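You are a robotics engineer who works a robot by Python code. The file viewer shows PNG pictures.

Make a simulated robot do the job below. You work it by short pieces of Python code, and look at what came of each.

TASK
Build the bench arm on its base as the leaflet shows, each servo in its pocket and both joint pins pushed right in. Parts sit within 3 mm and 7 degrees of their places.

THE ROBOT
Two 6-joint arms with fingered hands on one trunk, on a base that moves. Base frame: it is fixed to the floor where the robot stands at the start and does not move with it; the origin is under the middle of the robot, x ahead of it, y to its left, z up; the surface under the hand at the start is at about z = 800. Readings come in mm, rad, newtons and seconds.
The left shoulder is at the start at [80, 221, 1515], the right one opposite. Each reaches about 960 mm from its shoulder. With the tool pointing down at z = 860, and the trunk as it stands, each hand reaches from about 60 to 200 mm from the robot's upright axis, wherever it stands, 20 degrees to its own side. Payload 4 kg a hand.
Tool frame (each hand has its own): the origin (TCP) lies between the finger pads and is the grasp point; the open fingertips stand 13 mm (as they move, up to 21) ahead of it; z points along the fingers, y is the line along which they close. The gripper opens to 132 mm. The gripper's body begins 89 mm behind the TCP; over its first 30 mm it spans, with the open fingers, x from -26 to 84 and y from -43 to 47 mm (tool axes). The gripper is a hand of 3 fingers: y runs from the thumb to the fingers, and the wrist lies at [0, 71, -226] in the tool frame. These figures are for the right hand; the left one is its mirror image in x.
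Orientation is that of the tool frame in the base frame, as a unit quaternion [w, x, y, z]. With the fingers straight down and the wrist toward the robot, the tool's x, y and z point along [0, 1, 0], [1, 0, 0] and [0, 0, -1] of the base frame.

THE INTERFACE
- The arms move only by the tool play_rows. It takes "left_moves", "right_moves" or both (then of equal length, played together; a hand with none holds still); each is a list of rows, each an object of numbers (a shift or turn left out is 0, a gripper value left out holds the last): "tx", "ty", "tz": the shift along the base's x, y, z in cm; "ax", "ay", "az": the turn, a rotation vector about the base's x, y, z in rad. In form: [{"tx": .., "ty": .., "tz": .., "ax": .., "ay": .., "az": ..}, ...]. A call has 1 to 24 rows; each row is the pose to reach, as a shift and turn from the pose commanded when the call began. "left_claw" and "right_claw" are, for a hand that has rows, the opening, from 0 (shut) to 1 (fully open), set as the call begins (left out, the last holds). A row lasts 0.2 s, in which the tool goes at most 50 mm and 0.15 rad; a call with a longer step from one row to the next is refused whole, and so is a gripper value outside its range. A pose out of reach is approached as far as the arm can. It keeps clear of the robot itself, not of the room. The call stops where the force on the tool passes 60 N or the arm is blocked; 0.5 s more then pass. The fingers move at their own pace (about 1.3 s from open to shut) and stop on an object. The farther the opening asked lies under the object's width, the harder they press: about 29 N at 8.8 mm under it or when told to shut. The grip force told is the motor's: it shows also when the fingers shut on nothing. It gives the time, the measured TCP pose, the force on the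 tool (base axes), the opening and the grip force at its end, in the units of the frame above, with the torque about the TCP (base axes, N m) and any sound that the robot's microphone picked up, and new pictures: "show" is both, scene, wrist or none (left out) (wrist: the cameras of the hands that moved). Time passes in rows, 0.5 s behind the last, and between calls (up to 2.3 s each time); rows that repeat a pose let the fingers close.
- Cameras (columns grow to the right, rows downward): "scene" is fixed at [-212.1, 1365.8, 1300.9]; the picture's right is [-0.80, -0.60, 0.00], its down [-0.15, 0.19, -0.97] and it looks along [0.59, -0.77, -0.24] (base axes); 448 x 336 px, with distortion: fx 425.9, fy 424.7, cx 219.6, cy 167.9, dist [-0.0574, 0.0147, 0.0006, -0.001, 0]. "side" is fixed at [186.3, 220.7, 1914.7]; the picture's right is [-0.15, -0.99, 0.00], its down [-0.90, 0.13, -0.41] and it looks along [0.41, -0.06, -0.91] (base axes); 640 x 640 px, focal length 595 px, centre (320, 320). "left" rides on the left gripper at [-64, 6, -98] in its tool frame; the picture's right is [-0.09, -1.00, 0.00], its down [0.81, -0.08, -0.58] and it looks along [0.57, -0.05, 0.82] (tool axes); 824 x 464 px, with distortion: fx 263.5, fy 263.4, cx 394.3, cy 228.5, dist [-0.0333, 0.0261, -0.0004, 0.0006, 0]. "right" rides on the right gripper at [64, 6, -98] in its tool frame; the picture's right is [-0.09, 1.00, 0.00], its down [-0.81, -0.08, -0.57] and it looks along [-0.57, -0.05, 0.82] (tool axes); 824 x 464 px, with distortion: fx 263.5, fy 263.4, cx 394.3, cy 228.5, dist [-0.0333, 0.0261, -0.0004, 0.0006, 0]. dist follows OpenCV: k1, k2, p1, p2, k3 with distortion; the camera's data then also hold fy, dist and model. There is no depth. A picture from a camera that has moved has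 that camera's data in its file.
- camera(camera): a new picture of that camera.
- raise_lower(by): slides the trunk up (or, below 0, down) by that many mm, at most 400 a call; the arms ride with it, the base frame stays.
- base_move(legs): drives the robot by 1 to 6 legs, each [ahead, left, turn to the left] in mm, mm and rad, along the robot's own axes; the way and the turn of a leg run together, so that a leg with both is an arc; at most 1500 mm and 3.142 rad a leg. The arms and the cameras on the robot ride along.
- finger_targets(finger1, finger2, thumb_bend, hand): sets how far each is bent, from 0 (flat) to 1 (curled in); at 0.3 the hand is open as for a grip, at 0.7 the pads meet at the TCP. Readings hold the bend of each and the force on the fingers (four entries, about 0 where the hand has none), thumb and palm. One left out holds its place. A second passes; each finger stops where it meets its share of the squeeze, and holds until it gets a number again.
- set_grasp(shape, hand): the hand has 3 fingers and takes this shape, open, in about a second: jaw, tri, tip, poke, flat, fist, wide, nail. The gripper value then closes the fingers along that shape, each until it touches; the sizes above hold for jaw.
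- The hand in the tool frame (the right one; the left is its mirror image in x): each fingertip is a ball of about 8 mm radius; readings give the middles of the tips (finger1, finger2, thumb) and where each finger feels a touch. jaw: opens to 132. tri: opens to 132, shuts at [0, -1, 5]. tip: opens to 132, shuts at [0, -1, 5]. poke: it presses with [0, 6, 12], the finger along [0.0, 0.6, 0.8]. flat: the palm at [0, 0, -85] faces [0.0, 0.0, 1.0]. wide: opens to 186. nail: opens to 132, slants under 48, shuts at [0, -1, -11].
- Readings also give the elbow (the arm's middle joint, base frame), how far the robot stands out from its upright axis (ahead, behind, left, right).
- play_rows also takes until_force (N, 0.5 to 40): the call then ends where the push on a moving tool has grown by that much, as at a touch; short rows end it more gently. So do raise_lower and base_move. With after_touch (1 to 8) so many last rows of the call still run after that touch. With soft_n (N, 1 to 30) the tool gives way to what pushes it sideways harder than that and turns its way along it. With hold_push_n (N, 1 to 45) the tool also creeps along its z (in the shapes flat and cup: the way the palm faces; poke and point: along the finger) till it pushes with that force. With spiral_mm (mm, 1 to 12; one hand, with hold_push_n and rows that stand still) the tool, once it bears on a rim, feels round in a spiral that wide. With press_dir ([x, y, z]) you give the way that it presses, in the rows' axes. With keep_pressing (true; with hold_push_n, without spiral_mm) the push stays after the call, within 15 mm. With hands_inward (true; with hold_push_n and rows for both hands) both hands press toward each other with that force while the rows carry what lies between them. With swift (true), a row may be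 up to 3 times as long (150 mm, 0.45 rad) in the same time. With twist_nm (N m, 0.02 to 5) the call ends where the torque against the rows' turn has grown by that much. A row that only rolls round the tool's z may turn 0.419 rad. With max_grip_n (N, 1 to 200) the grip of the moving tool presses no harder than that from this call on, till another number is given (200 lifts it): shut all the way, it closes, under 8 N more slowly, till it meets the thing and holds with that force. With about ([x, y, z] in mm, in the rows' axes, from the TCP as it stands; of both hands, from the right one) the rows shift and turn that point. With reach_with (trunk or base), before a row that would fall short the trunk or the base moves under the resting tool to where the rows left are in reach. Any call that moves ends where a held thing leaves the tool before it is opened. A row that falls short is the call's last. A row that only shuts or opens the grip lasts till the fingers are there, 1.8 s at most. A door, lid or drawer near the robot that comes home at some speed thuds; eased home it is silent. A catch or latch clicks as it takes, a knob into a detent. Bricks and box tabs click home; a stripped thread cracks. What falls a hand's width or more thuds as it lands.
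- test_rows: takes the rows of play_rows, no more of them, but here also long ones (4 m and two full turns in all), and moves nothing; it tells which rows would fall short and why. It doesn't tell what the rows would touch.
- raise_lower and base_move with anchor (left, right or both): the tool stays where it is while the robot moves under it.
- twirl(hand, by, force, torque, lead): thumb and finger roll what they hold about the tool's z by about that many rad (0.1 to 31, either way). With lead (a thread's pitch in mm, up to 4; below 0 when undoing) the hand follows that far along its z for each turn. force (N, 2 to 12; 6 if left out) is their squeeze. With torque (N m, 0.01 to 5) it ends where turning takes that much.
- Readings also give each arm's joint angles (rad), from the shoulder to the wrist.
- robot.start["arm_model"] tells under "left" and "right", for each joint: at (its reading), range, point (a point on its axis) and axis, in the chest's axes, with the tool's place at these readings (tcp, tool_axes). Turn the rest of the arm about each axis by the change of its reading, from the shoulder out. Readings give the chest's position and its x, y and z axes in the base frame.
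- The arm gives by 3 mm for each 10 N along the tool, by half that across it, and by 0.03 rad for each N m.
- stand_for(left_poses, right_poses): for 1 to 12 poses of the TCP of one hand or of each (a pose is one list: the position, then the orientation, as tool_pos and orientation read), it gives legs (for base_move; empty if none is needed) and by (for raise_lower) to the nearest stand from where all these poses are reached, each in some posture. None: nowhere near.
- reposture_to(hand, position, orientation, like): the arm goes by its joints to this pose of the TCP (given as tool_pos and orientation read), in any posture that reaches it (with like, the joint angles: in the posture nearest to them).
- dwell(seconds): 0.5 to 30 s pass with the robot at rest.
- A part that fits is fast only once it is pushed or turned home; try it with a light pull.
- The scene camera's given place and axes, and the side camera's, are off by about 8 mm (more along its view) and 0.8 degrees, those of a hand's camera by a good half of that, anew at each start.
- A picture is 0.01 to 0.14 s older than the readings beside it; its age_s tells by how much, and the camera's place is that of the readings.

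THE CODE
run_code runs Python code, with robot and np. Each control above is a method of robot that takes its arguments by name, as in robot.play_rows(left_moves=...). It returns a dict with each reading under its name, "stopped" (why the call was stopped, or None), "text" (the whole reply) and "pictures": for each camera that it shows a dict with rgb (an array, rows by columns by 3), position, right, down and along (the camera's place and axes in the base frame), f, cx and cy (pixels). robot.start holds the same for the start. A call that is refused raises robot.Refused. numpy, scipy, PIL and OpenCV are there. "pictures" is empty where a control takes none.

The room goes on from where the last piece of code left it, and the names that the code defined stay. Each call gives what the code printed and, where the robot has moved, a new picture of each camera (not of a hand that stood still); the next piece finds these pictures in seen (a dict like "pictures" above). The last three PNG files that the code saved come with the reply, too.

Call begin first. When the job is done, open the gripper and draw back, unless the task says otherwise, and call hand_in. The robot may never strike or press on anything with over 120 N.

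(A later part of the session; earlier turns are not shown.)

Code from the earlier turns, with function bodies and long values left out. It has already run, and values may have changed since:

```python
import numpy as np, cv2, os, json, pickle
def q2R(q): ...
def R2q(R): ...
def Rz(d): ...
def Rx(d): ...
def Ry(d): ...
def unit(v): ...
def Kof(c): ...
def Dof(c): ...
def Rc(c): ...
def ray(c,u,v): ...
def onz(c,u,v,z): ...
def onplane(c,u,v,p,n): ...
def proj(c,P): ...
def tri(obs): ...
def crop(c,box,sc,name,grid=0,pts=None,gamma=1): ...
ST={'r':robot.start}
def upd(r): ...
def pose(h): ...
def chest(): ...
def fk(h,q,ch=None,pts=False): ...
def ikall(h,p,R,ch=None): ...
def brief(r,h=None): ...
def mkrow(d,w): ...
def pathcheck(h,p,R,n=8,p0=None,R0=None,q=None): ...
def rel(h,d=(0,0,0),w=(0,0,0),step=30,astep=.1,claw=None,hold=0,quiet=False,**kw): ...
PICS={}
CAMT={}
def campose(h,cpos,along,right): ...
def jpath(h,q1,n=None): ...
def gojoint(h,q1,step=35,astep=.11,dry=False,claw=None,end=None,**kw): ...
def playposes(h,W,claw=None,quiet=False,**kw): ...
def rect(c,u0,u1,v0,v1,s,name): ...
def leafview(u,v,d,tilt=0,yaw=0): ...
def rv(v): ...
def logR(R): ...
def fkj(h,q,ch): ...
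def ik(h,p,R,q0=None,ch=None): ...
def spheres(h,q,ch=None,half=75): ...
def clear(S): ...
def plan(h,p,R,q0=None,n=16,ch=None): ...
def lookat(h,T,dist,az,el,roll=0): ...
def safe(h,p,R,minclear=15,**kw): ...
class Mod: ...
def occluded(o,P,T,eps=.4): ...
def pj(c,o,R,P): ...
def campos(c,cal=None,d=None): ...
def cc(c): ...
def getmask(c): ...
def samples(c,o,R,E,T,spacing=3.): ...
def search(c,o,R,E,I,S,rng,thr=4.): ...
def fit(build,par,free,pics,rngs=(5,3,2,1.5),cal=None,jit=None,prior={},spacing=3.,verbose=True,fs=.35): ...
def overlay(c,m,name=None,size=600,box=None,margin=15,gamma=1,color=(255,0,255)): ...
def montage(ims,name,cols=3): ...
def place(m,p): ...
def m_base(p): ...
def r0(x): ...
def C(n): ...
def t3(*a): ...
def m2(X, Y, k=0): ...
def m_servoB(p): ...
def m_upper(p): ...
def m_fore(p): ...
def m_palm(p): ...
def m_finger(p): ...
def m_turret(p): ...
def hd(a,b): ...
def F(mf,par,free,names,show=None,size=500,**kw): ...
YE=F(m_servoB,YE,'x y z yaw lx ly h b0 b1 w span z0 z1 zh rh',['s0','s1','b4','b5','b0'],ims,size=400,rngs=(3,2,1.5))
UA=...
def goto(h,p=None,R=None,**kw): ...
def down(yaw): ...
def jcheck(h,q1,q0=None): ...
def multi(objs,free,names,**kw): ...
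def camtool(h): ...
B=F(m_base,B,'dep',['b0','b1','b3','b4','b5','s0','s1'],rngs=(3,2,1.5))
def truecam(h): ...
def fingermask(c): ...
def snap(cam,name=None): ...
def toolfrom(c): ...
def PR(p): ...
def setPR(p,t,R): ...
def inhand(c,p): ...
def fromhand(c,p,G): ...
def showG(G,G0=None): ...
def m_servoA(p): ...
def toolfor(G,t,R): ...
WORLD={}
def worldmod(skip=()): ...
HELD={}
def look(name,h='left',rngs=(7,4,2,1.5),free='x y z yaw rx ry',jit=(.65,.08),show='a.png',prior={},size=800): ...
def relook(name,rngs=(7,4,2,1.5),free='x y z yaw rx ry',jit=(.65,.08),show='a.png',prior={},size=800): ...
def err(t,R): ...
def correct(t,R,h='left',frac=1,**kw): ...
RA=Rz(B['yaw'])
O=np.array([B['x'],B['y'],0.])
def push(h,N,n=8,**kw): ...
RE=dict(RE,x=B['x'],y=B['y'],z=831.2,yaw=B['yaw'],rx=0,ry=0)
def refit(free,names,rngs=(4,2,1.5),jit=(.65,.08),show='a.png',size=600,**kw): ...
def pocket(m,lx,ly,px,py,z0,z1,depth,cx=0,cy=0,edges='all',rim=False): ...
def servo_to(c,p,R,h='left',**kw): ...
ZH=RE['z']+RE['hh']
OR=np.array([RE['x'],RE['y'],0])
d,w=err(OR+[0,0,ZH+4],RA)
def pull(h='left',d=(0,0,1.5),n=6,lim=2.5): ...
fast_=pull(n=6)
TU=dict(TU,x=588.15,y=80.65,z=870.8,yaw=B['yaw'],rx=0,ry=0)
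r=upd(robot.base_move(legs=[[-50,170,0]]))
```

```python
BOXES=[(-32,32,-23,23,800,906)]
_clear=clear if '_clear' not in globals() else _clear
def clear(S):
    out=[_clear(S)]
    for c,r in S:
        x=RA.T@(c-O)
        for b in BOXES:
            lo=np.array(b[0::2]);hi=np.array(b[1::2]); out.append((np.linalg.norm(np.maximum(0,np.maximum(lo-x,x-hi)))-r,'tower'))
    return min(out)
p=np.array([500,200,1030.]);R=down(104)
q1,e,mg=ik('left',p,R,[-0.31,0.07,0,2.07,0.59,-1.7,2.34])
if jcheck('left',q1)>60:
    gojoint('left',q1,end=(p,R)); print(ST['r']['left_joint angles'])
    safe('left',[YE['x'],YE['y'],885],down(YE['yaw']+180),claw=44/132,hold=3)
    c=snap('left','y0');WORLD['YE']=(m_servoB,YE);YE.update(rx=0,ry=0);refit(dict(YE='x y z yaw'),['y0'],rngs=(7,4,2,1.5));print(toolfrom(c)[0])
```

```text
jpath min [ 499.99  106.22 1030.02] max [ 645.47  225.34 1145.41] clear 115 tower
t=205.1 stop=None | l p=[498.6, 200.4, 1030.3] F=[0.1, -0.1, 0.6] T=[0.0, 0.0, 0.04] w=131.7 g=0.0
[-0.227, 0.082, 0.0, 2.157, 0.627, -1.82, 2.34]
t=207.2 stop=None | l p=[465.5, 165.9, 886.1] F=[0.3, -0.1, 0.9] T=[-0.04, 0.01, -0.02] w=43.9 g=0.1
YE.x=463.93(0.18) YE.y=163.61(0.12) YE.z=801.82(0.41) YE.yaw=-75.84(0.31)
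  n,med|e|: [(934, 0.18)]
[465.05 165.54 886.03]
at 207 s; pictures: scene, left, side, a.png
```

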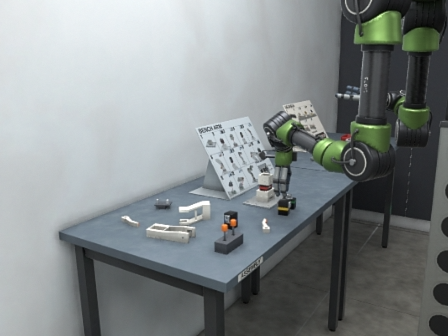

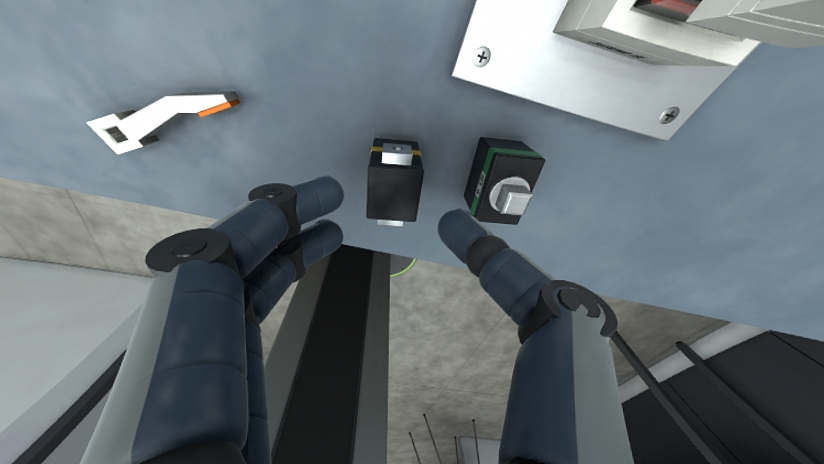

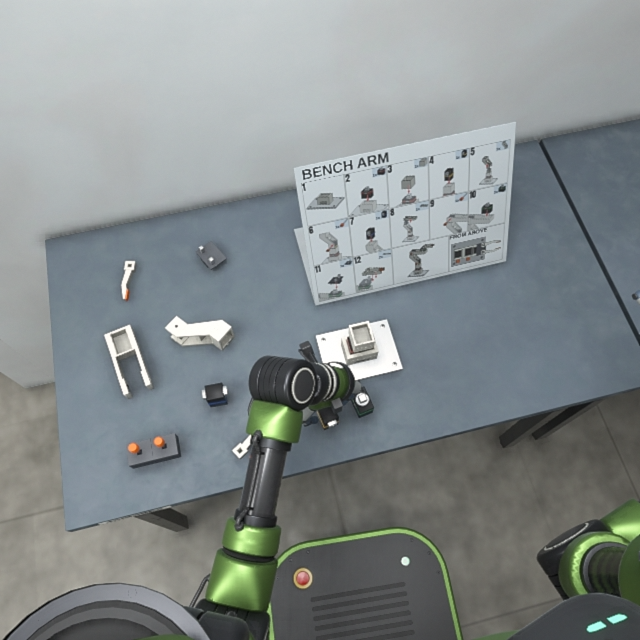

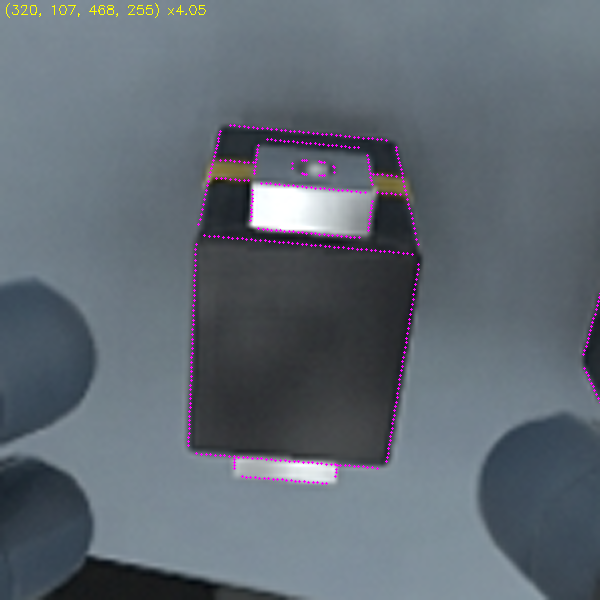

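```python
YE=F(m_servoB,YE,'x y z yaw lx ly h b0 b1 w span z0 z1 zh rh',['s0','s1','b4','b5','b0','y0'],rngs=(2,1.5))
DIMB={k:YE[k] for k in 'lx ly h b0 b1 w span z0 z1 zh rh'.split()}
def grip(name,mf,p,N=20,h='left',rngs=(8,4,2,1.5),free='x y z yaw rx ry'):
    r=rel(h,claw=0,hold=6,max_grip_n=N);print(r[h+'_fingertips'],r[h+'_finger forces'])
    c=snap(h,name);p=dict(p);p.setdefault('rx',0);p.setdefault('ry',0)
    HELD.update(mf=mf,p=p,G=inhand(c,p))
    return relook(name,rngs,free)
servo_to(PICS['y0'],[YE['x'],YE['y'],865],down(YE['yaw']+180))
rel('left',(0,0,-23),step=5,until_force=4)
WORLD.pop('YE')
grip('y1',m_servoB,YE)
rel('left',(0,0,30),step=8,quiet=True);rel('left',(0,0,110),step=20)
ZT=TU['z']+TU['h'];OT=np.array([TU['x'],TU['y'],0]);print(ZT)
p,R=toolfor(HELD['G'],OT+[0,0,ZT+30],RA);safe('left',p,R,step=20,hold=2)
look('y2',rngs=(8,4,2,1.5),show='b.png');err(OT+[0,0,ZT+30],RA);
```

```text
x=463.90(0.04) y=163.38(0.04) z=801.44(0.22) yaw=-75.67(0.15) lx=29.09(0.09) ly=33.35(0.09) h=49.23(0.24) b0=19.09(0.31) b1=27.38(0.35) w=15.69(0.16) span=45.63(0.12) z0=26.45(0.35) z1=45.29(0.23) zh=37.36(0.33) rh=3.20(0.16)
  n,med|e|: [(124, 0.33), (175, 0.33), (169, 0.16), (126, 0.17), (159, 0.24), (163, 0.33)]
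t=208.3 stop=None | l p=[464.1, 161.7, 864.8] F=[0.7, 0.2, 0.5] T=[-0.01, -0.02, 0.0] w=43.9 g=0.0
t=209.8 stop=None | l p=[463.9, 162.3, 840.3] F=[0.8, -0.3, -0.7] T=[0.0, 0.05, -0.01] w=43.9 g=0.0
t=211.9 stop=None | l p=[463.7, 162.4, 840.0] F=[-0.5, -0.8, 0.2] T=[-0.03, 0.02, 0.01] w=27.8 g=19.8
[[-12.6, 21.6, 5.6], [12.2, 21.3, 4.8], [-0.1, -19.8, 2.8]] [8.7, 8.9, 0.1, 0.1, 17.5, 0.0]
x=464.56(0.15) y=161.64(0.19) z=802.30(0.24) yaw=-74.37(0.24) rx=0.01(0.15) ry=-1.84(0.23)
  n,med|e|: [(685, 0.19)]
in hand t [-1.24 -1.15 39.05] change [-1.18 -1.39 -0.82] rot [ 1.87 -0.12 -1.31]
  d [-0.61 -0.68 -0.05 -0.    0.09 -0.01] tool [463.19 162.44 841.35] read [463.7 162.4 840. ]
t=214.9 stop=None | l p=[463.9, 161.6, 982.7] F=[-0.1, 0.9, 0.2] T=[0.02, 0.01, -0.02] w=27.8 g=19.3
905.1398555185987
t=216.9 stop=None | l p=[585.1, 79.8, 972.8] F=[0.3, -0.3, 0.2] T=[0.02, 0.02, 0.02] w=28.0 g=20.4
x=587.22(0.20) y=80.05(0.20) z=934.48(0.31) yaw=-85.04(0.23) rx=-0.63(0.17) ry=0.22(0.22)
  n,med|e|: [(492, 0.19)]
in hand t [-1.43 -1.14 38.68] change [-0.19  0.01 -0.37] rot [-0.48  0.14  0.2 ]
  d [ 0.75 -0.24  1.48 -0.07 -0.04  0.04] tool [586.26  80.02 973.19] read [585.1  79.8 972.8]
  to target: world [0.77 0.69 0.66] assembly XYZ [-0.62  0.83  0.66] rot deg (assembly) [ 0.63 -0.22 -0.02]
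at 217 s; pictures: scene, left, side, a.png, b.png
```

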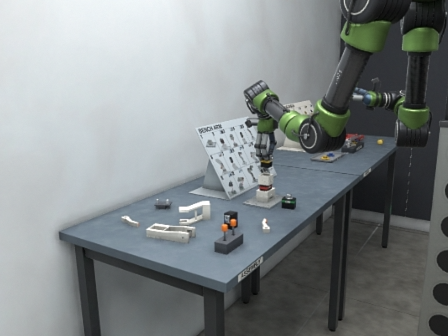

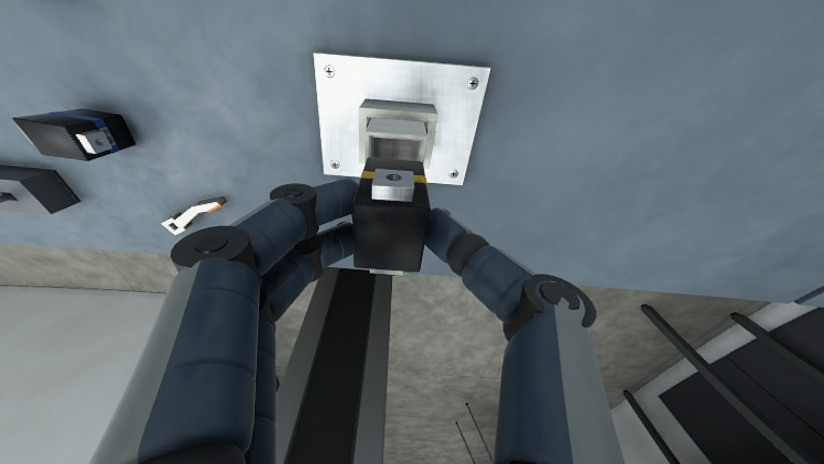

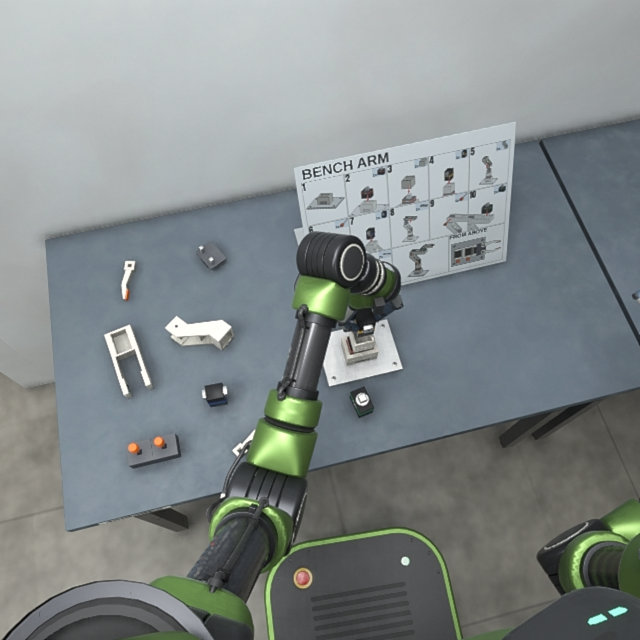

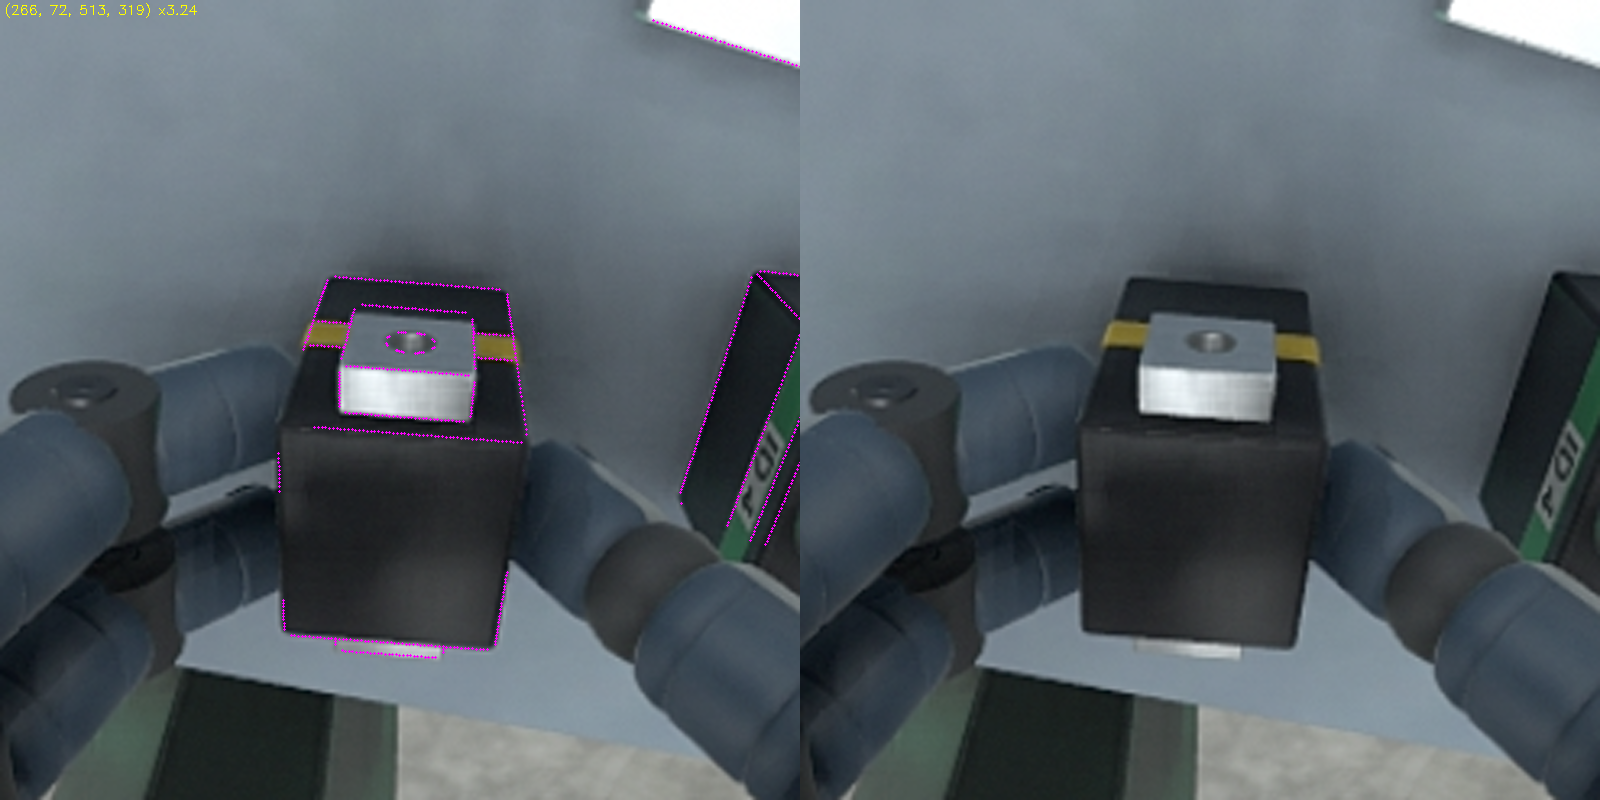

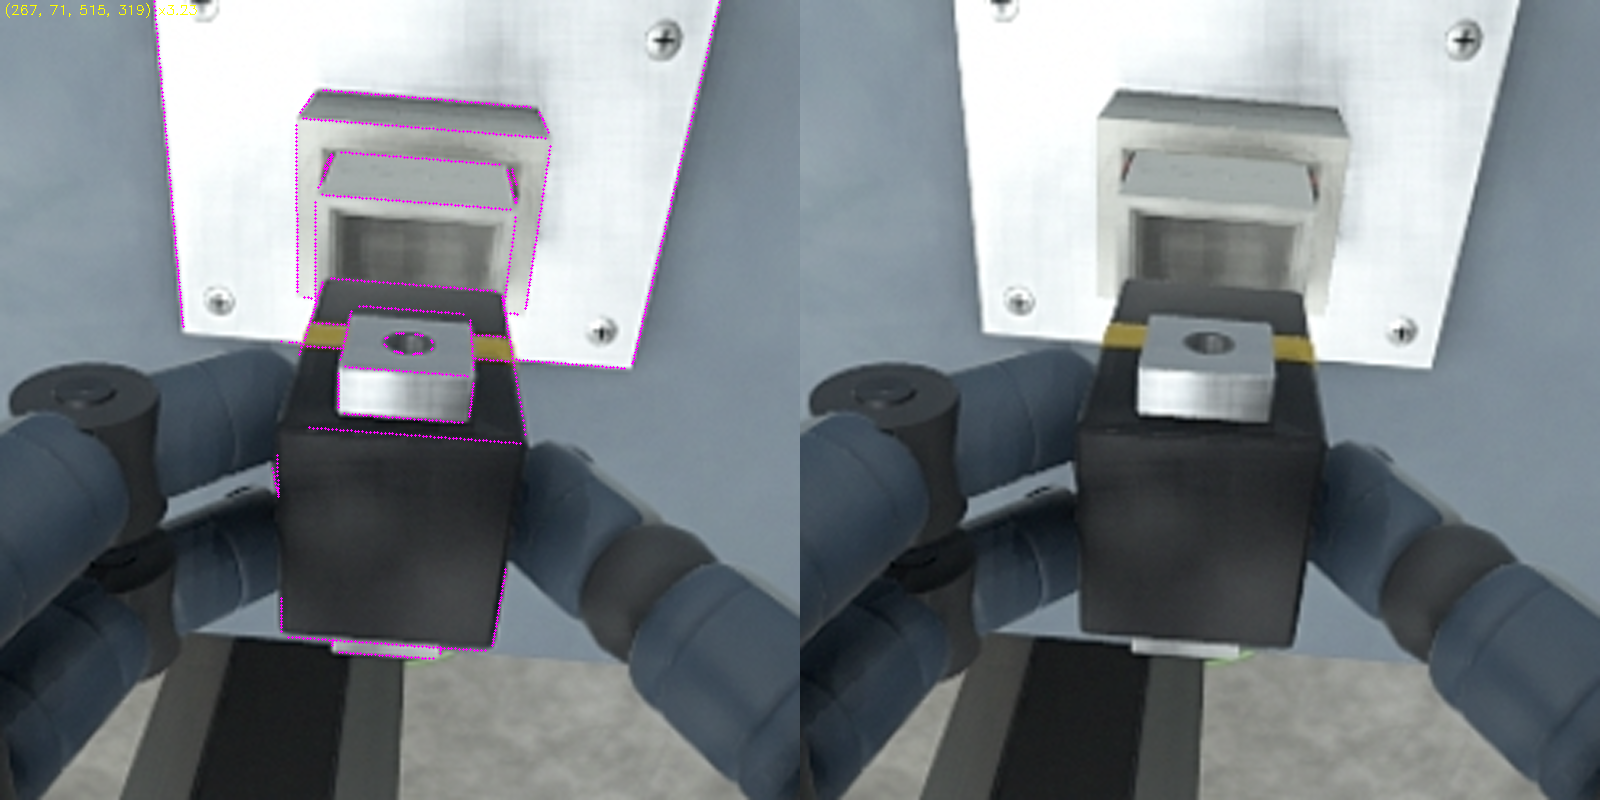

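```python
HELD['p']['z0']=29.3;YE['z0']=29.3;DIMB['z0']=29.3
def approach(name,T,R,gap=4,n=2,tol=.35,**kw):
    for i in range(n):
        correct(np.array(T)+[0,0,gap],R,quiet=True)
        look(name+str(i),rngs=(5,3,1.5),**kw);d,w=err(np.array(T)+[0,0,gap],R)
        if np.linalg.norm(d[:2])<tol and np.linalg.norm(w)<.015: break
    return d,w
d,w=approach('y3_',OT+[0,0,ZT],RA,show=None)
r=rel('left',(d[0],d[1],d[2]-1),hold=1)
r=rel('left',(0,0,-26),step=1.2,until_force=4)
look('y4',rngs=(5,3,1.5));err(OT+[0,0,ZT-19],RA);
```

```text
to target: world [  0.77   0.69 -25.34] assembly XYZ [ -0.62   0.83 -25.34] rot deg (assembly) [ 0.63 -0.22 -0.02]
x=589.07(0.20) y=80.69(0.24) z=909.31(0.28) yaw=-84.92(0.26) rx=0.54(0.19) ry=0.39(0.29)
  n,med|e|: [(521, 0.17)]
in hand t [-1.57 -1.02 39.1 ] change [-0.15  0.12  0.42] rot [-0.42 -0.53  0.  ]
  d [-0.21 -0.28  0.73 -0.15 -0.03 -0.01] tool [587.53  80.63 948.43] read [587.8  81.4 948.3]
  to target: world [-1.07  0.05 -0.17] assembly XYZ [-0.15 -1.06 -0.17] rot deg (assembly) [-0.54 -0.4  -0.14]
  to target: world [-1.07  0.05 -0.17] assembly XYZ [-0.15 -1.06 -0.17] rot deg (assembly) [-0.54 -0.4  -0.14]
x=588.26(0.21) y=81.51(0.25) z=909.28(0.28) yaw=-85.52(0.28) rx=0.46(0.19) ry=-0.12(0.32)
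  n,med|e|: [(526, 0.16)]
in hand t [-1.57 -0.92 39.12] change [0.   0.1  0.02] rot [-0.06 -0.01  0.12]
  d [-0.04  0.69  0.89 -0.04  0.02 -0.  ] tool [586.76  81.76 948.41] read [586.2  81.6 946.9]
  to target: world [-0.27 -0.77 -0.14] assembly XYZ [ 0.74 -0.33 -0.14] rot deg (assembly) [-0.46  0.12  0.46]
t=219.5 stop=None | l p=[586.4, 81.9, 946.4] F=[0.4, -0.1, 0.0] T=[-0.02, 0.02, 0.01] w=28.0 g=20.5
t=221.4 stop=stopped in row 7 (left hand): the force on the tool changed by as much as was asked; the commanded pose now lies on the row's line, as far along as the tool got | l p=[587.9, 81.1, 940.3] F=[-0.9, 0.5, -0.4] T=[0.05, -0.03, 0.0] w=28.0 g=19.8
x=588.13(0.26) y=80.08(0.41) z=902.68(0.28) yaw=-84.96(0.28) rx=-0.16(0.25) ry=0.06(0.49)
  n,med|e|: [(509, 0.16)]
in hand t [-1.17 -1.3  39.13] change [ 0.41 -0.38  0.01] rot [-0.19  0.6  -0.58]
  d [-0.02  1.02  1.17 -0.05  0.01  0.01] tool [587.03  80.76 941.83] read [587.9  81.1 940.3]
  to target: world [ -0.13   0.66 -16.54] assembly XYZ [ -0.67  -0.07 -16.54] rot deg (assembly) [ 0.16 -0.06 -0.1 ]
at 221 s; pictures: scene, left, side, a.png
```

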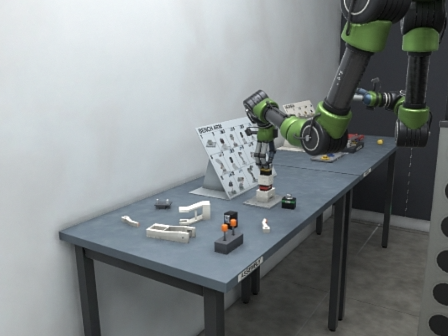

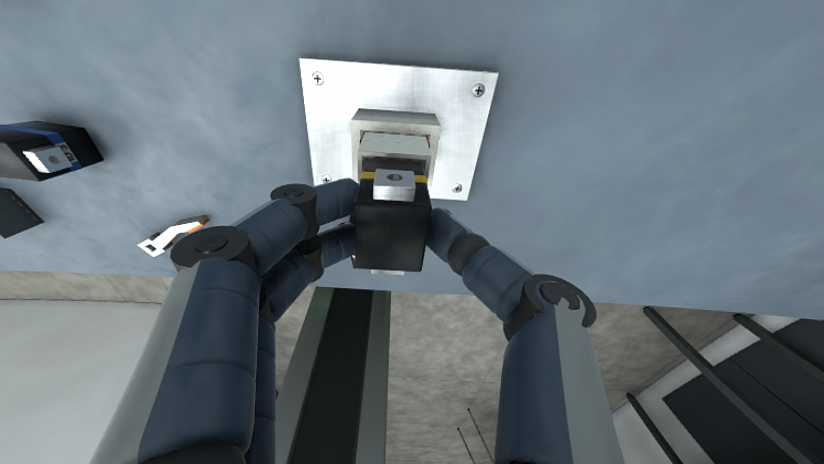

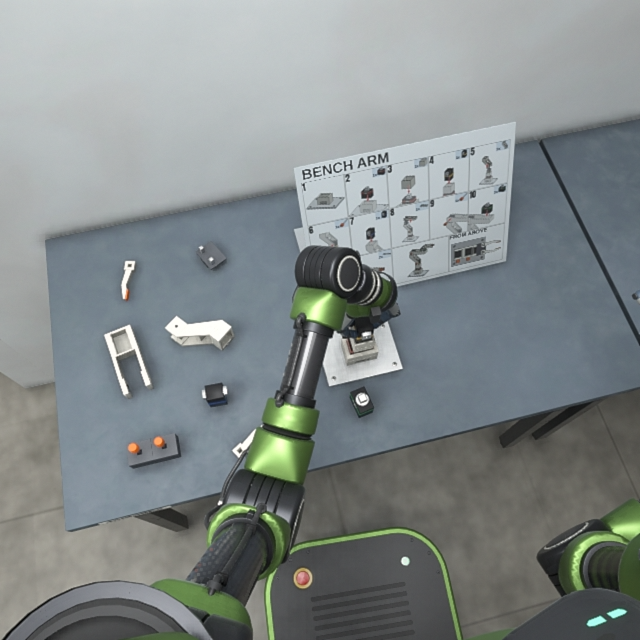

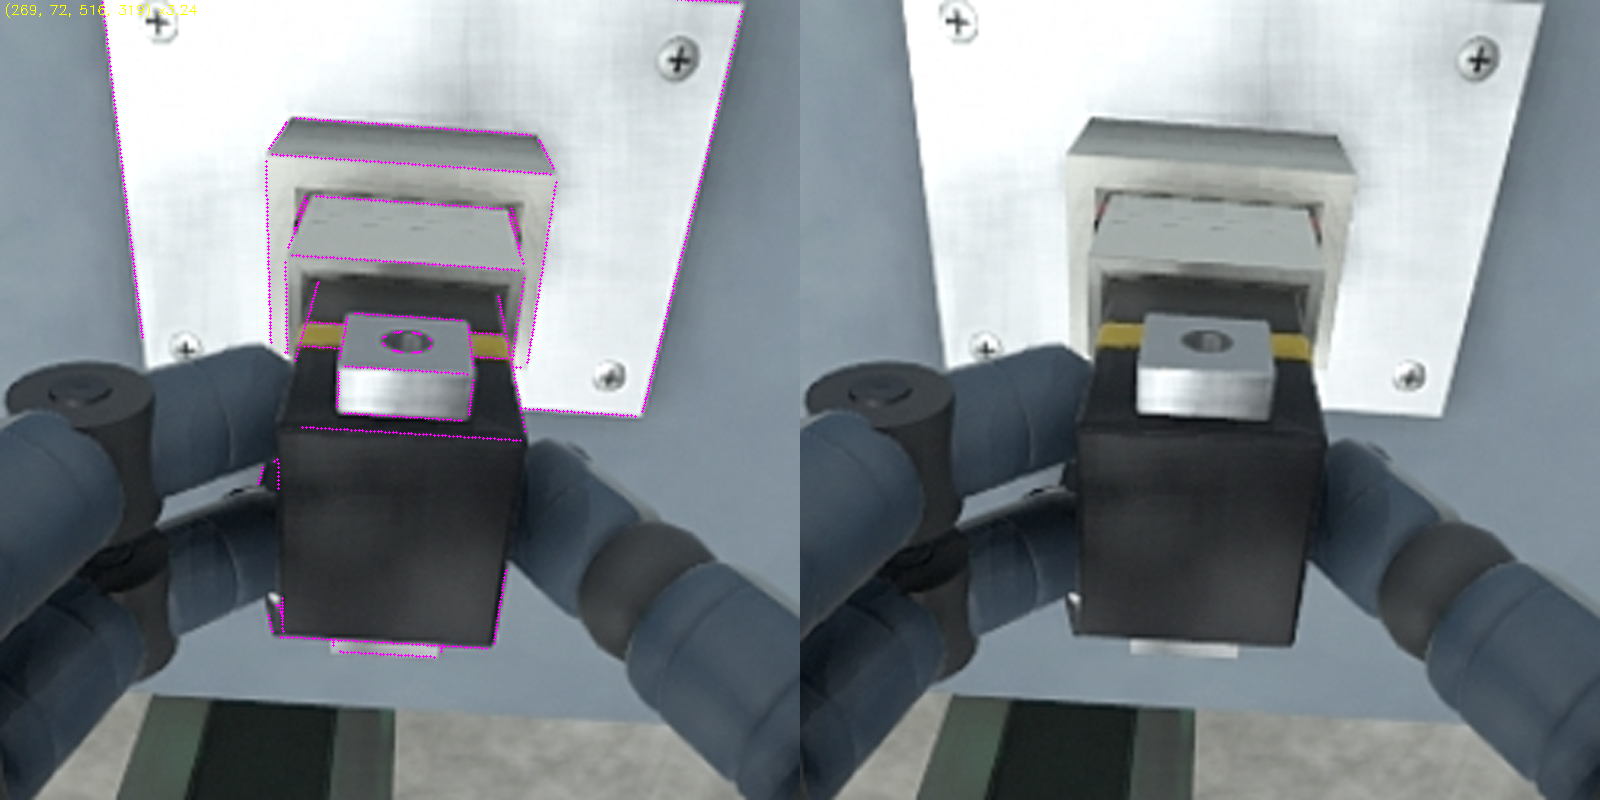

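```python
r=rel('left',(0,0,-20),step=1.2,until_force=6)
look('y5',rngs=(5,3,1.5));err(OT+[0,0,ZT-19],RA);
```

```text
t=225.3 stop=stopped in row 17 (left hand): the force on the tool changed by as much as was asked; the commanded pose now lies on the row's line, as far along as the tool got | l p=[585.7, 80.7, 926.2] F=[1.2, 2.2, 1.0] T=[-0.05, -0.03, 0.02] w=28.1 g=20.1 heard=snap
x=588.13(0.25) y=81.28(0.37) z=888.19(0.27) yaw=-85.28(0.27) rx=0.05(0.24) ry=0.83(0.46)
  n,med|e|: [(560, 0.19)]
in hand t [-1.44 -0.43 38.79] change [-0.27  0.87 -0.34] rot [-0.83 -0.22  0.35]
  d [-0.07  0.61  0.89 -0.11 -0.03  0.01] tool [586.84  81.11 926.99] read [585.7  80.7 926.2]
  to target: world [-0.14 -0.54 -2.05] assembly XYZ [ 0.52 -0.18 -2.05] rot deg (assembly) [-0.05 -0.83  0.22]
at 225 s; pictures: scene, left, side, a.png
```

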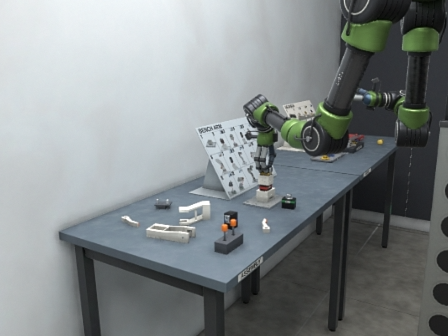

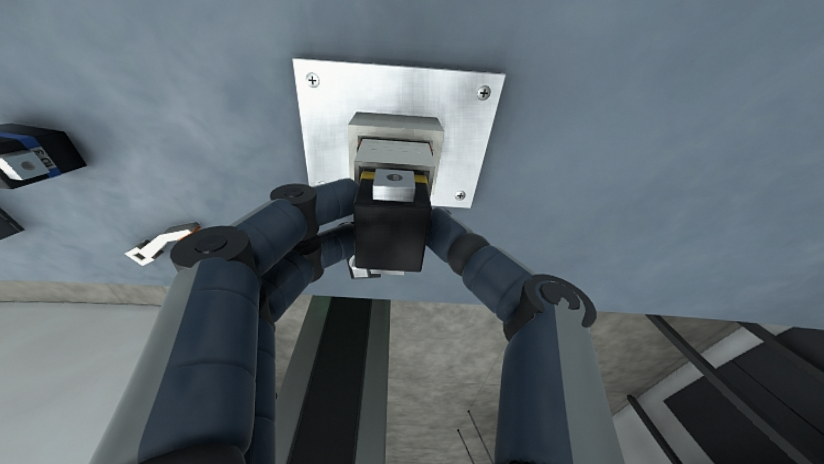

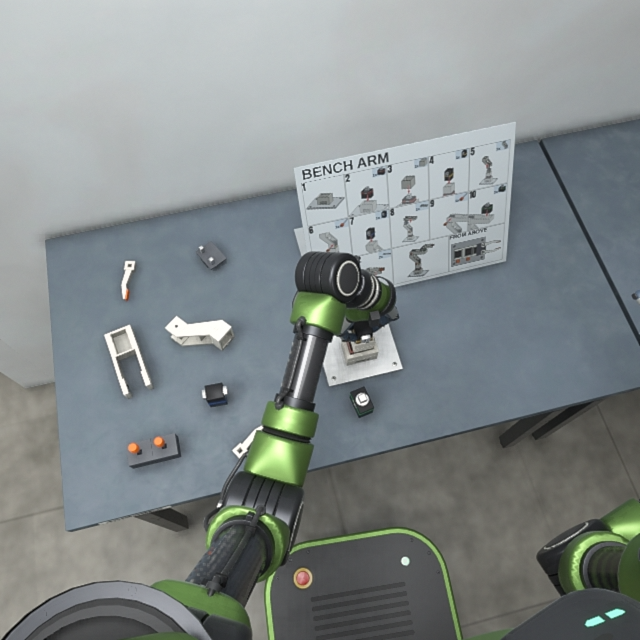

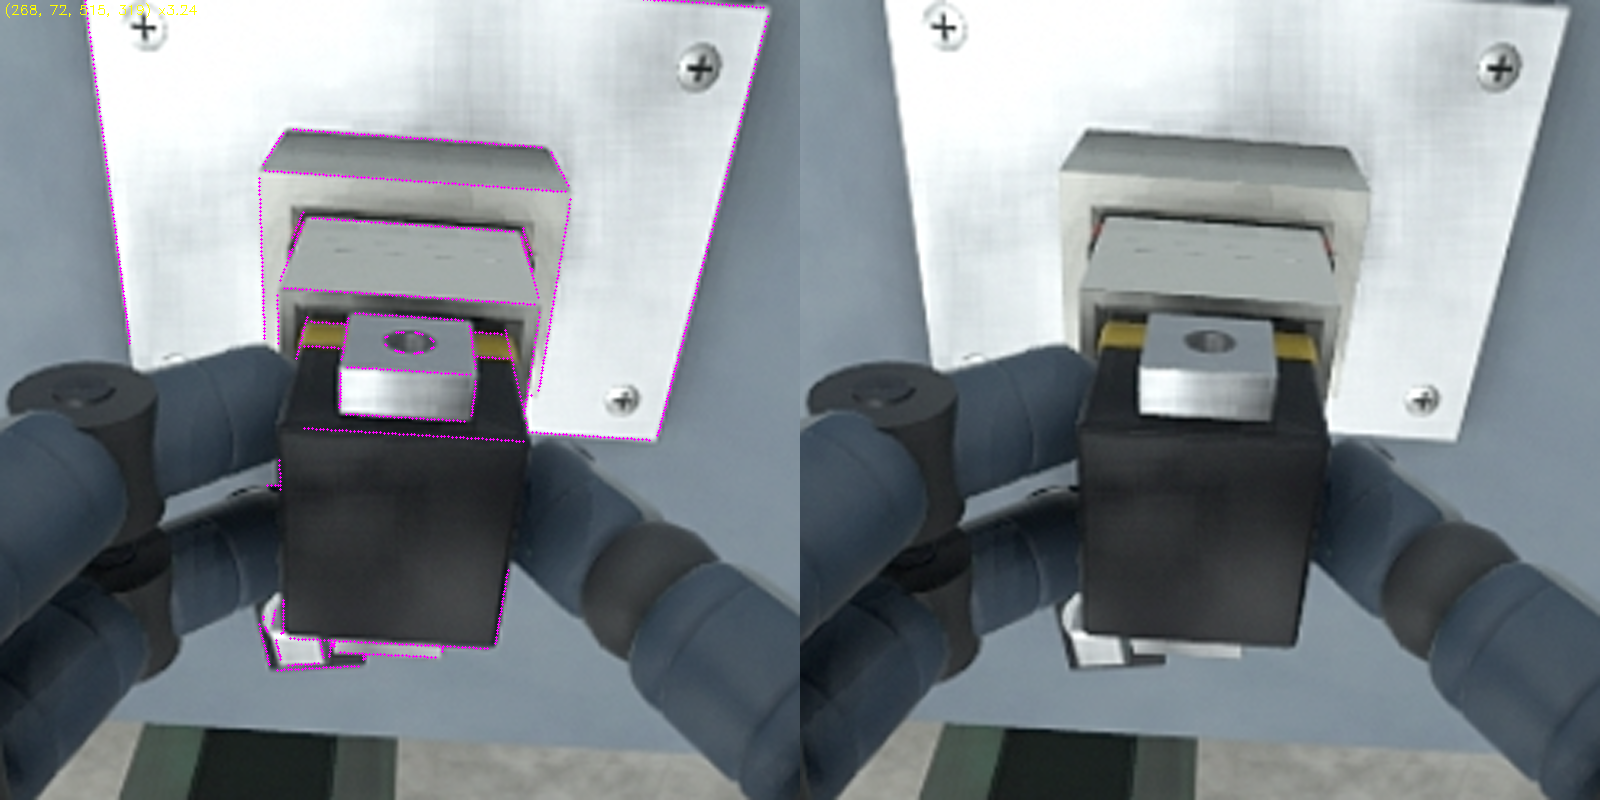

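```python
r=rel('left',claw=50/132,hold=5)
r=rel('left',(0,0,40),step=10,quiet=True)
r=rel('left',(0,0,20),claw=1,hold=4)
c=snap('left','y6')
YE=dict(YE,x=588.05,y=80.7,z=888.2,yaw=B['yaw'],rx=0,ry=0);WORLD['YE']=(m_servoB,YE)
refit(dict(YE='x y z yaw'),['y6'])
BOXES[:]=[(-32,32,-23,23,800,870),(-19,19,-23,23,870,938)]
def upgrip(theta,sgn):
    t=np.radians(theta); z=np.array([0,np.cos(t),-np.sin(t)]); y=np.array([sgn,0,0.]); x=np.cross(y,z); Rg=np.array([x,y,z]).T
    return np.array([UA['ox'],0,74.])-4.5*z,Rg
tU,RU=PR(UA);ZP1=888.2+37.3
for h,sgn in(('left',-1),('left',1),('right',1)):
  for bx,by in((50,130),(50,0),(100,250)):
    ch=(np.array([bx,by,1445.]),np.eye(3))
    g,Rg=upgrip(52,sgn)
    print(h,sgn,bx,by)
    for nm,p,R in(('pick',tU+RU@g,RU@Rg),('place',O+[0,0,ZP1]+RA@g,RA@Rg)):
        for q,mg in ikall(h,p,R,ch): print('   ',nm,q,mg,clear(spheres(h,q,ch,half=35)))
```

```text
t=227.4 stop=None | l p=[586.8, 81.0, 925.4] F=[0.9, -0.8, 0.5] T=[-0.03, 0.0, -0.02] w=49.0 g=0.0
t=229.9 stop=None | l p=[586.6, 81.0, 985.6] F=[-0.1, -0.5, 0.1] T=[-0.03, 0.0, -0.01] w=130.8 g=0.0
YE.x=588.39(0.21) YE.y=80.41(0.15) YE.z=888.59(0.51) YE.yaw=-85.06(0.31)
  n,med|e|: [(592, 0.19)]
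left -1 50 130
    pick [-0.38  0.37  0.    0.89 -0.97 -1.75 -0.  ] 0.26 (np.float64(8.584394872324538), 'table')
    place [-0.49 -0.03  0.    2.04  0.32 -1.14  1.9 ] 0.53 (np.float64(52.10996137201198), 'tower')
    place [-0.49 -0.03  0.    2.04 -2.82  1.14 -1.24] 0.04 (np.float64(52.110825645464956), 'tower')
left -1 50 0
    pick [-0.11  0.25  0.    1.06 -1.06 -1.55 -0.18] 0.45 (np.float64(8.579998462892945), 'table')
    pick [-0.11  0.25  0.    1.06  2.08  1.55  2.96] 0.04 (np.float64(8.570558327036338), 'table')
    place [-0.11 -0.13  0.    2.14  0.6  -1.29  1.57] 0.42 (np.float64(52.11139491848871), 'tower')
    place [-0.11 -0.14  0.    2.14 -2.55  1.29 -1.57] 0.32 (np.float64(52.10891576513529), 'tower')
left -1 100 250
    pick [-0.65  0.43  0.    0.79 -0.84 -1.92  0.19] 0.09 (np.float64(8.579107277867593), 'table')
    pick [-0.65  0.43  0.    0.79  2.3   1.92 -2.95] 0.05 (np.float64(8.574269808097142), 'table')
    place [-0.83  0.06  0.    1.94  0.02 -1.08  2.24] 0.63 (np.float64(52.10848794602191), 'tower')
left 1 50 130
    pick [-0.22 -0.02  0.    1.4  -0.45 -0.34  2.54] 0.46 (np.float64(8.578519485676566), 'table')
    pick [-0.22 -0.02  0.    1.4   2.69  0.34 -0.6 ] 0.17 (np.float64(8.591531521470529), 'table')
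    place [-0.76  0.21  0.    1.75 -1.   -1.96 -0.89] 0.04 (np.float64(44.72276490336321), 'tower')
    place [-0.76  0.21  0.    1.75  2.14  1.96  2.25] 0.04 (np.float64(44.71458740712694), 'tower')
left 1 50 0
    pick [ 0.14 -0.03  0.    1.41  0.53 -0.36  1.44] 1.12 (np.float64(8.577951162306363), 'table')
    pick [ 0.14 -0.03  0.    1.41 -2.61  0.36 -1.7 ] 0.25 (np.float64(8.583931906950738), 'table')
    place [-0.5   0.01  0.    1.99 -0.95 -1.79 -1.07] 0.22 (np.float64(44.72101913910501), 'tower')
    place [-0.5   0.01  0.    1.99  2.19  1.79  2.07] 0.22 (np.float64(44.71944339724098), 'tower')
left 1 100 250
    pick [-0.58 -0.02  0.    1.4   2.2   0.58  0.02] 0.66 (np.float64(8.582894422744516), 'table')
right 1 50 130
    pick [-0.8   0.45  0.    0.75 -1.23 -0.79 -0.43] 0.55 (np.float64(8.577537744058077), 'table')
    pick [-0.8   0.46  0.    0.75  1.91  0.79  2.71] 0.29 (np.float64(8.577592296792318), 'table')
    place [-0.4  -0.03  0.    2.04  0.52 -1.24  1.66] 0.52 (np.float64(44.73849803016367), 'tower')
    place [-0.4  -0.03  0.    2.04 -2.63  1.24 -1.48] 0.24 (np.float64(44.73453679114459), 'tower')
right 1 50 0
    place [-0.69  0.14  0.    1.84 -2.84  1.1  -1.23] 0.02 (np.float64(44.72967840234992), 'tower')
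    place [-0.69  0.14  0.    1.84  0.3  -1.1   1.91] 0.73 (np.float64(44.72560198523729), 'tower')
right 1 100 250
    pick [-0.68  0.06  0.    1.31 -1.05 -0.75 -0.72] 1.11 (np.float64(8.61015244269845), 'table')
    pick [-0.68  0.06  0.    1.31  2.09  0.75  2.42] 0.58 (np.float64(8.587907702244934), 'table')
    place [-0.06 -0.24  0.    2.24  0.72 -1.41  1.4 ] 0.32 (np.float64(44.73213554144763), 'tower')
    place [-0.06 -0.24  0.    2.24 -2.42  1.41 -1.74] 0.32 (np.float64(44.74166385698538), 'tower')
at 230 s; pictures: scene, left, side, a.png
```

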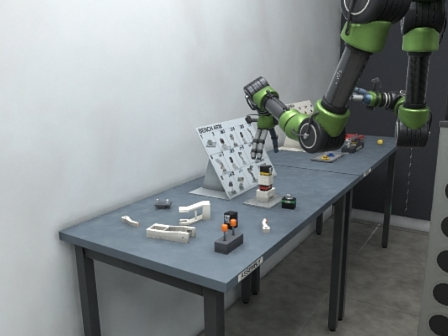

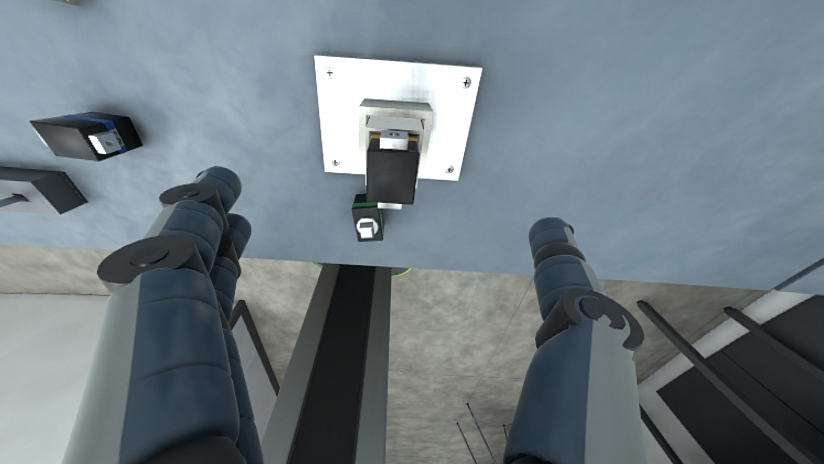

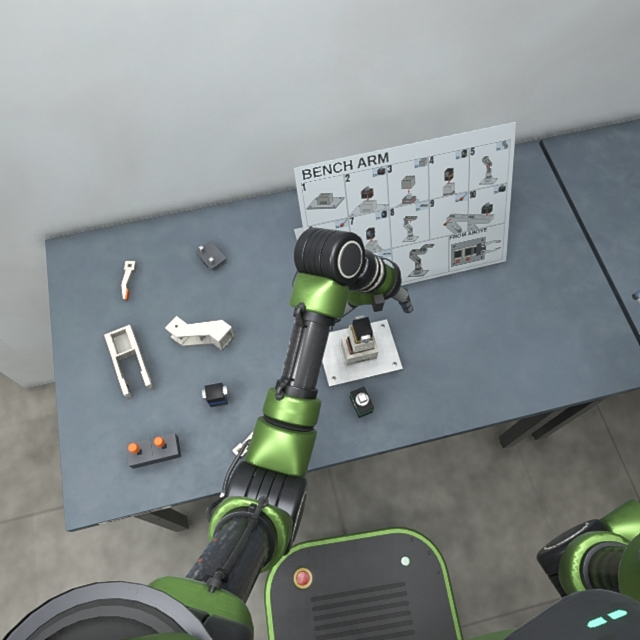

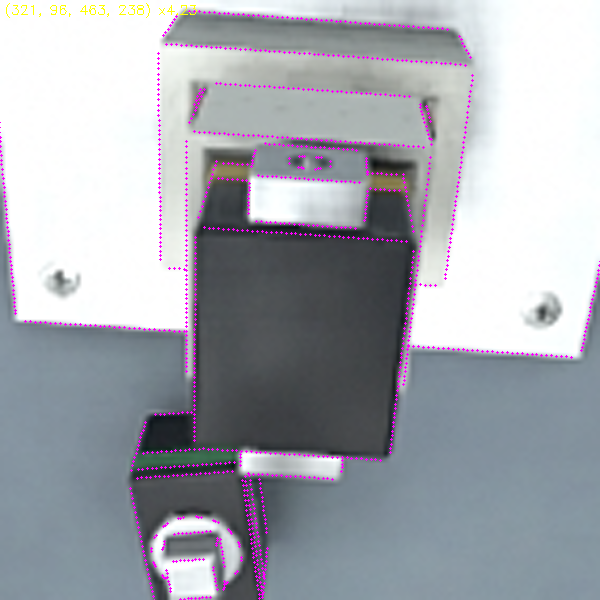

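```python
YE.update(x=588.1,y=80.6,z=888.3,yaw=B['yaw'])
g,Rg=upgrip(52,-1)
qpick=ik('left',tU+RU@g,RU@Rg,[-0.38,0.37,0,0.89,-0.97,-1.75,0])[0]
qplace=ik('left',O+[0,0,ZP1]+RA@g,RA@Rg,[-0.49,-0.03,0,2.04,0.32,-1.14,1.9])[0]
for c_,r_ in spheres('left',qpick,half=35): print(c_,r_,clear([(c_,r_)]))
def between(S1,S2): return min(np.linalg.norm(a-b)-ra-rb for a,ra in S1 for b,rb in S2)
def findview(h,T,dist,az,el,other=None,rolls=range(-180,180,30),ups=(0,20),q0=None,top=5):
    out=[];q0=np.array(ST['r'][h+'_joint angles'] if q0 is None else q0)
    for roll in rolls:
        for up in ups:
            p,R=lookat(h,T,dist,az,el,roll); cp=p+R@CAMT[h][0]; Rcw=R@CAMT[h][1]
            dR=rv(Rcw[:,0]*np.radians(-up)); R=dR@R; p=cp-R@CAMT[h][0]
            for j4,j5,j6 in((q0[4],q0[5],q0[6]),(0,-1,-2),(0,-1,0),(0,-1,2),(1.5,-1,0),(-1.5,-1,0)):
                q,e,mg=ik(h,p,R,[q0[0],q0[1],0,q0[3],j4,j5,j6])
                if e<1 and q[5]<-.25:
                    S=spheres(h,q);cl=clear(S)[0];ob=min([between(S,o) for o in other]) if other else 999
                    out.append((min(mg*100,cl,ob,60),roll,up,round(mg,2),round(cl),round(ob),q,p,R));break
    out.sort(key=lambda a:-a[0])
    for a in out[:top]: print(a[1:8])
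    return out
SL=[spheres('left',qplace,half=30)]
for az,el in((235,20),(265,20),(215,10)):
    print(az,el);vv=findview('right',O+[0,0,930],200,az,el,SL)
```

```text
[687.03 323.75 836.52] 9 (np.float64(27.522226248585525), 'table')
[676.34 313.55 817.61] 9 (np.float64(8.609552382108632), 'table')
[633.35 369.29 827.07] 9 (np.float64(18.067264692386175), 'table')
[666.12 288.59 867.31] 14 (np.float64(53.30516956071153), 'table')
[655.43 278.39 848.39] 14 (np.float64(34.392495694234526), 'table')
[597.25 350.04 857.85] 14 (np.float64(43.85064026586724), 'table')
[591.96 281.39 897.87] 48 (np.float64(49.867843722314774), 'table')
[567.6  249.85 847.43] 25 (np.float64(22.433928855582394), 'table')
[584.78 226.15 931.73] 45 (np.float64(81.33904232156954), 'tower')
[574.97 167.37 969.07] 60 (np.float64(15.329637969303121), 'tower')
[ 472.25  209.03 1004.19] 45 (np.float64(113.55930170419651), 'tower')
[ 369.52  250.69 1039.31] 50 (np.float64(189.3110292706251), 'table')
[ 283.33  285.51 1108.59] 75 (np.float64(303.05164489246016), 'tower')
235 20
(150, 0, 0.48, 74, 57, array([-0.24, -0.4 ,  0.  ,  2.09, -0.41, -0.4 , -2.27]), array([542.15,  15.34, 955.67]))
(-180, 0, 0.45, 75, 65, array([-0.15, -0.25,  0.  ,  2.12, -0.1 , -0.94, -2.24]), array([540.98,  16.37, 956.14]))
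(-150, 0, 0.55, 77, 44, array([-0.02, -0.08,  0.  ,  2.02,  0.11, -1.39, -2.07]), array([540.33,  17.34, 957.28]))
(60, 20, 0.44, 61, 49, array([ 0.28, -0.28,  0.  ,  1.54,  1.92, -1.57,  0.54]), array([509.9 ,  23.82, 941.79]))
(-180, 20, 0.43, 85, 50, array([-0.01, -0.34,  0.  ,  2.14,  0.28, -0.66, -2.35]), array([545.53,  22.86, 995.76]))
265 20
(120, 0, 0.83, 58, 58, array([ 0.22, -0.19,  0.  ,  1.74,  1.72, -0.99,  1.58]), array([582.5 ,   1.13, 955.99]))
(150, 20, 0.54, 80, 65, array([ 0.27, -0.1 ,  0.  ,  1.81,  1.41, -1.1 ,  2.47]), array([561.54,   8.96, 990.26]))
(150, 0, 0.51, 69, 80, array([ 0.14, -0.16,  0.  ,  1.9 ,  1.07, -0.85,  2.49]), array([580.9 ,   1.15, 955.67]))
(-150, 0, 0.36, 69, 59, array([ 0.07,  0.18,  0.  ,  1.71,  0.4 , -1.49, -2.64]), array([578.32,   1.96, 957.28]))
(120, 20, 0.65, 77, 31, array([ 0.33, -0.1 ,  0.  ,  1.64,  1.77, -1.36,  1.79]), array([548.13,   5.23, 976.85]))
215 10
(150, 0, 0.58, 72, 56, array([-0.62, -0.43,  0.  ,  1.98, -1.4 , -0.87, -1.08]), array([519.96,  33.1 , 941.44]))
(150, 20, 0.59, 85, 53, array([-0.53, -0.53,  0.  ,  1.98, -1.84, -0.62, -0.46]), array([508.49,  49.45, 976.56]))
(-60, 20, 0.53, 52, 73, array([ 0.32, -0.22,  0.  ,  1.69,  0.92, -1.47, -1.03]), array([532.15,   0.95, 928.69]))
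(120, 0, 0.74, 62, 50, array([-0.71, -0.41,  0.  ,  1.77, -2.05, -0.95, -0.88]), array([520.92,  31.83, 941.77]))
(-180, 20, 0.46, 83, 54, array([-0.36, -0.51,  0.  ,  2.11, -0.97, -0.55, -0.91]), array([519.89,  34.94, 982.33]))
at 230 s; pictures: none, as the robot has not moved
```

```python
safe('left',[600,300,1030],down(95))
print(ST['r']['left_joint angles'])
p,R=lookat('right',O+[0,0,880],300,235,35,60)
q1,e,mg=ik('right',p,R,[0.28,-0.28,0,1.54,1.92,-1.57,0.54]);print(p,q1,e,mg)
jcheck('right',q1)
q=q1
RV=[(280,250,35,75),(250,265,30,110),(230,240,25,90),(260,215,35,30)]
for v in RV:
    p_,R_=lookat('right',O+[0,0,880],*v);q,inf=plan('right',p_,R_,q);print(p_,q,inf)
```

```text
t=232.1 stop=None | l p=[600.3, 301.7, 1030.8] F=[-0.5, -0.2, -0.3] T=[0.0, -0.02, 0.01] w=131.4 g=0.1
[0.049, 0.323, 0.0, 1.827, 0.771, -1.976, 2.0]
[504.23 -44.59 985.22] [ 0.46 -0.43  0.    1.83  1.83 -1.45  0.52] 0.00026134445315871373 0.5561822048542995
jpath min [ 473.93 -351.31  985.23] max [ 537.14  -44.58 1180.92] clear 117 tower
[544.77 -47.   973.09] [ 0.44 -0.26  0.    1.73  1.79 -1.47  0.81] {'err': 0.0, 'margin': 0.54, 'j5': np.float64(1.45), 'dj': np.float64(0.02), 'clear': (98, 'tower')}
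[579.7  -36.2  944.67] [ 0.34 -0.17  0.    1.7   1.66 -1.2   1.38] {'err': 0.0, 'margin': 0.56, 'j5': np.float64(1.2), 'dj': np.float64(0.04), 'clear': (71, 'table')}
[538.42 -10.63 926.49] [ 0.14 -0.39  0.    1.65  2.21 -0.97  0.57] {'err': 0.0, 'margin': 0.65, 'j5': np.float64(0.97), 'dj': np.float64(0.06), 'clear': (46, 'table')}
[493.87  11.21 963.59] [ 0.17 -0.48  0.    1.74  1.86 -1.23 -0.1 ] {'err': 0.0, 'margin': 0.67, 'j5': np.float64(1.0), 'dj': np.float64(0.05), 'clear': (49, 'table')}
at 232 s; pictures: scene, left, side
```

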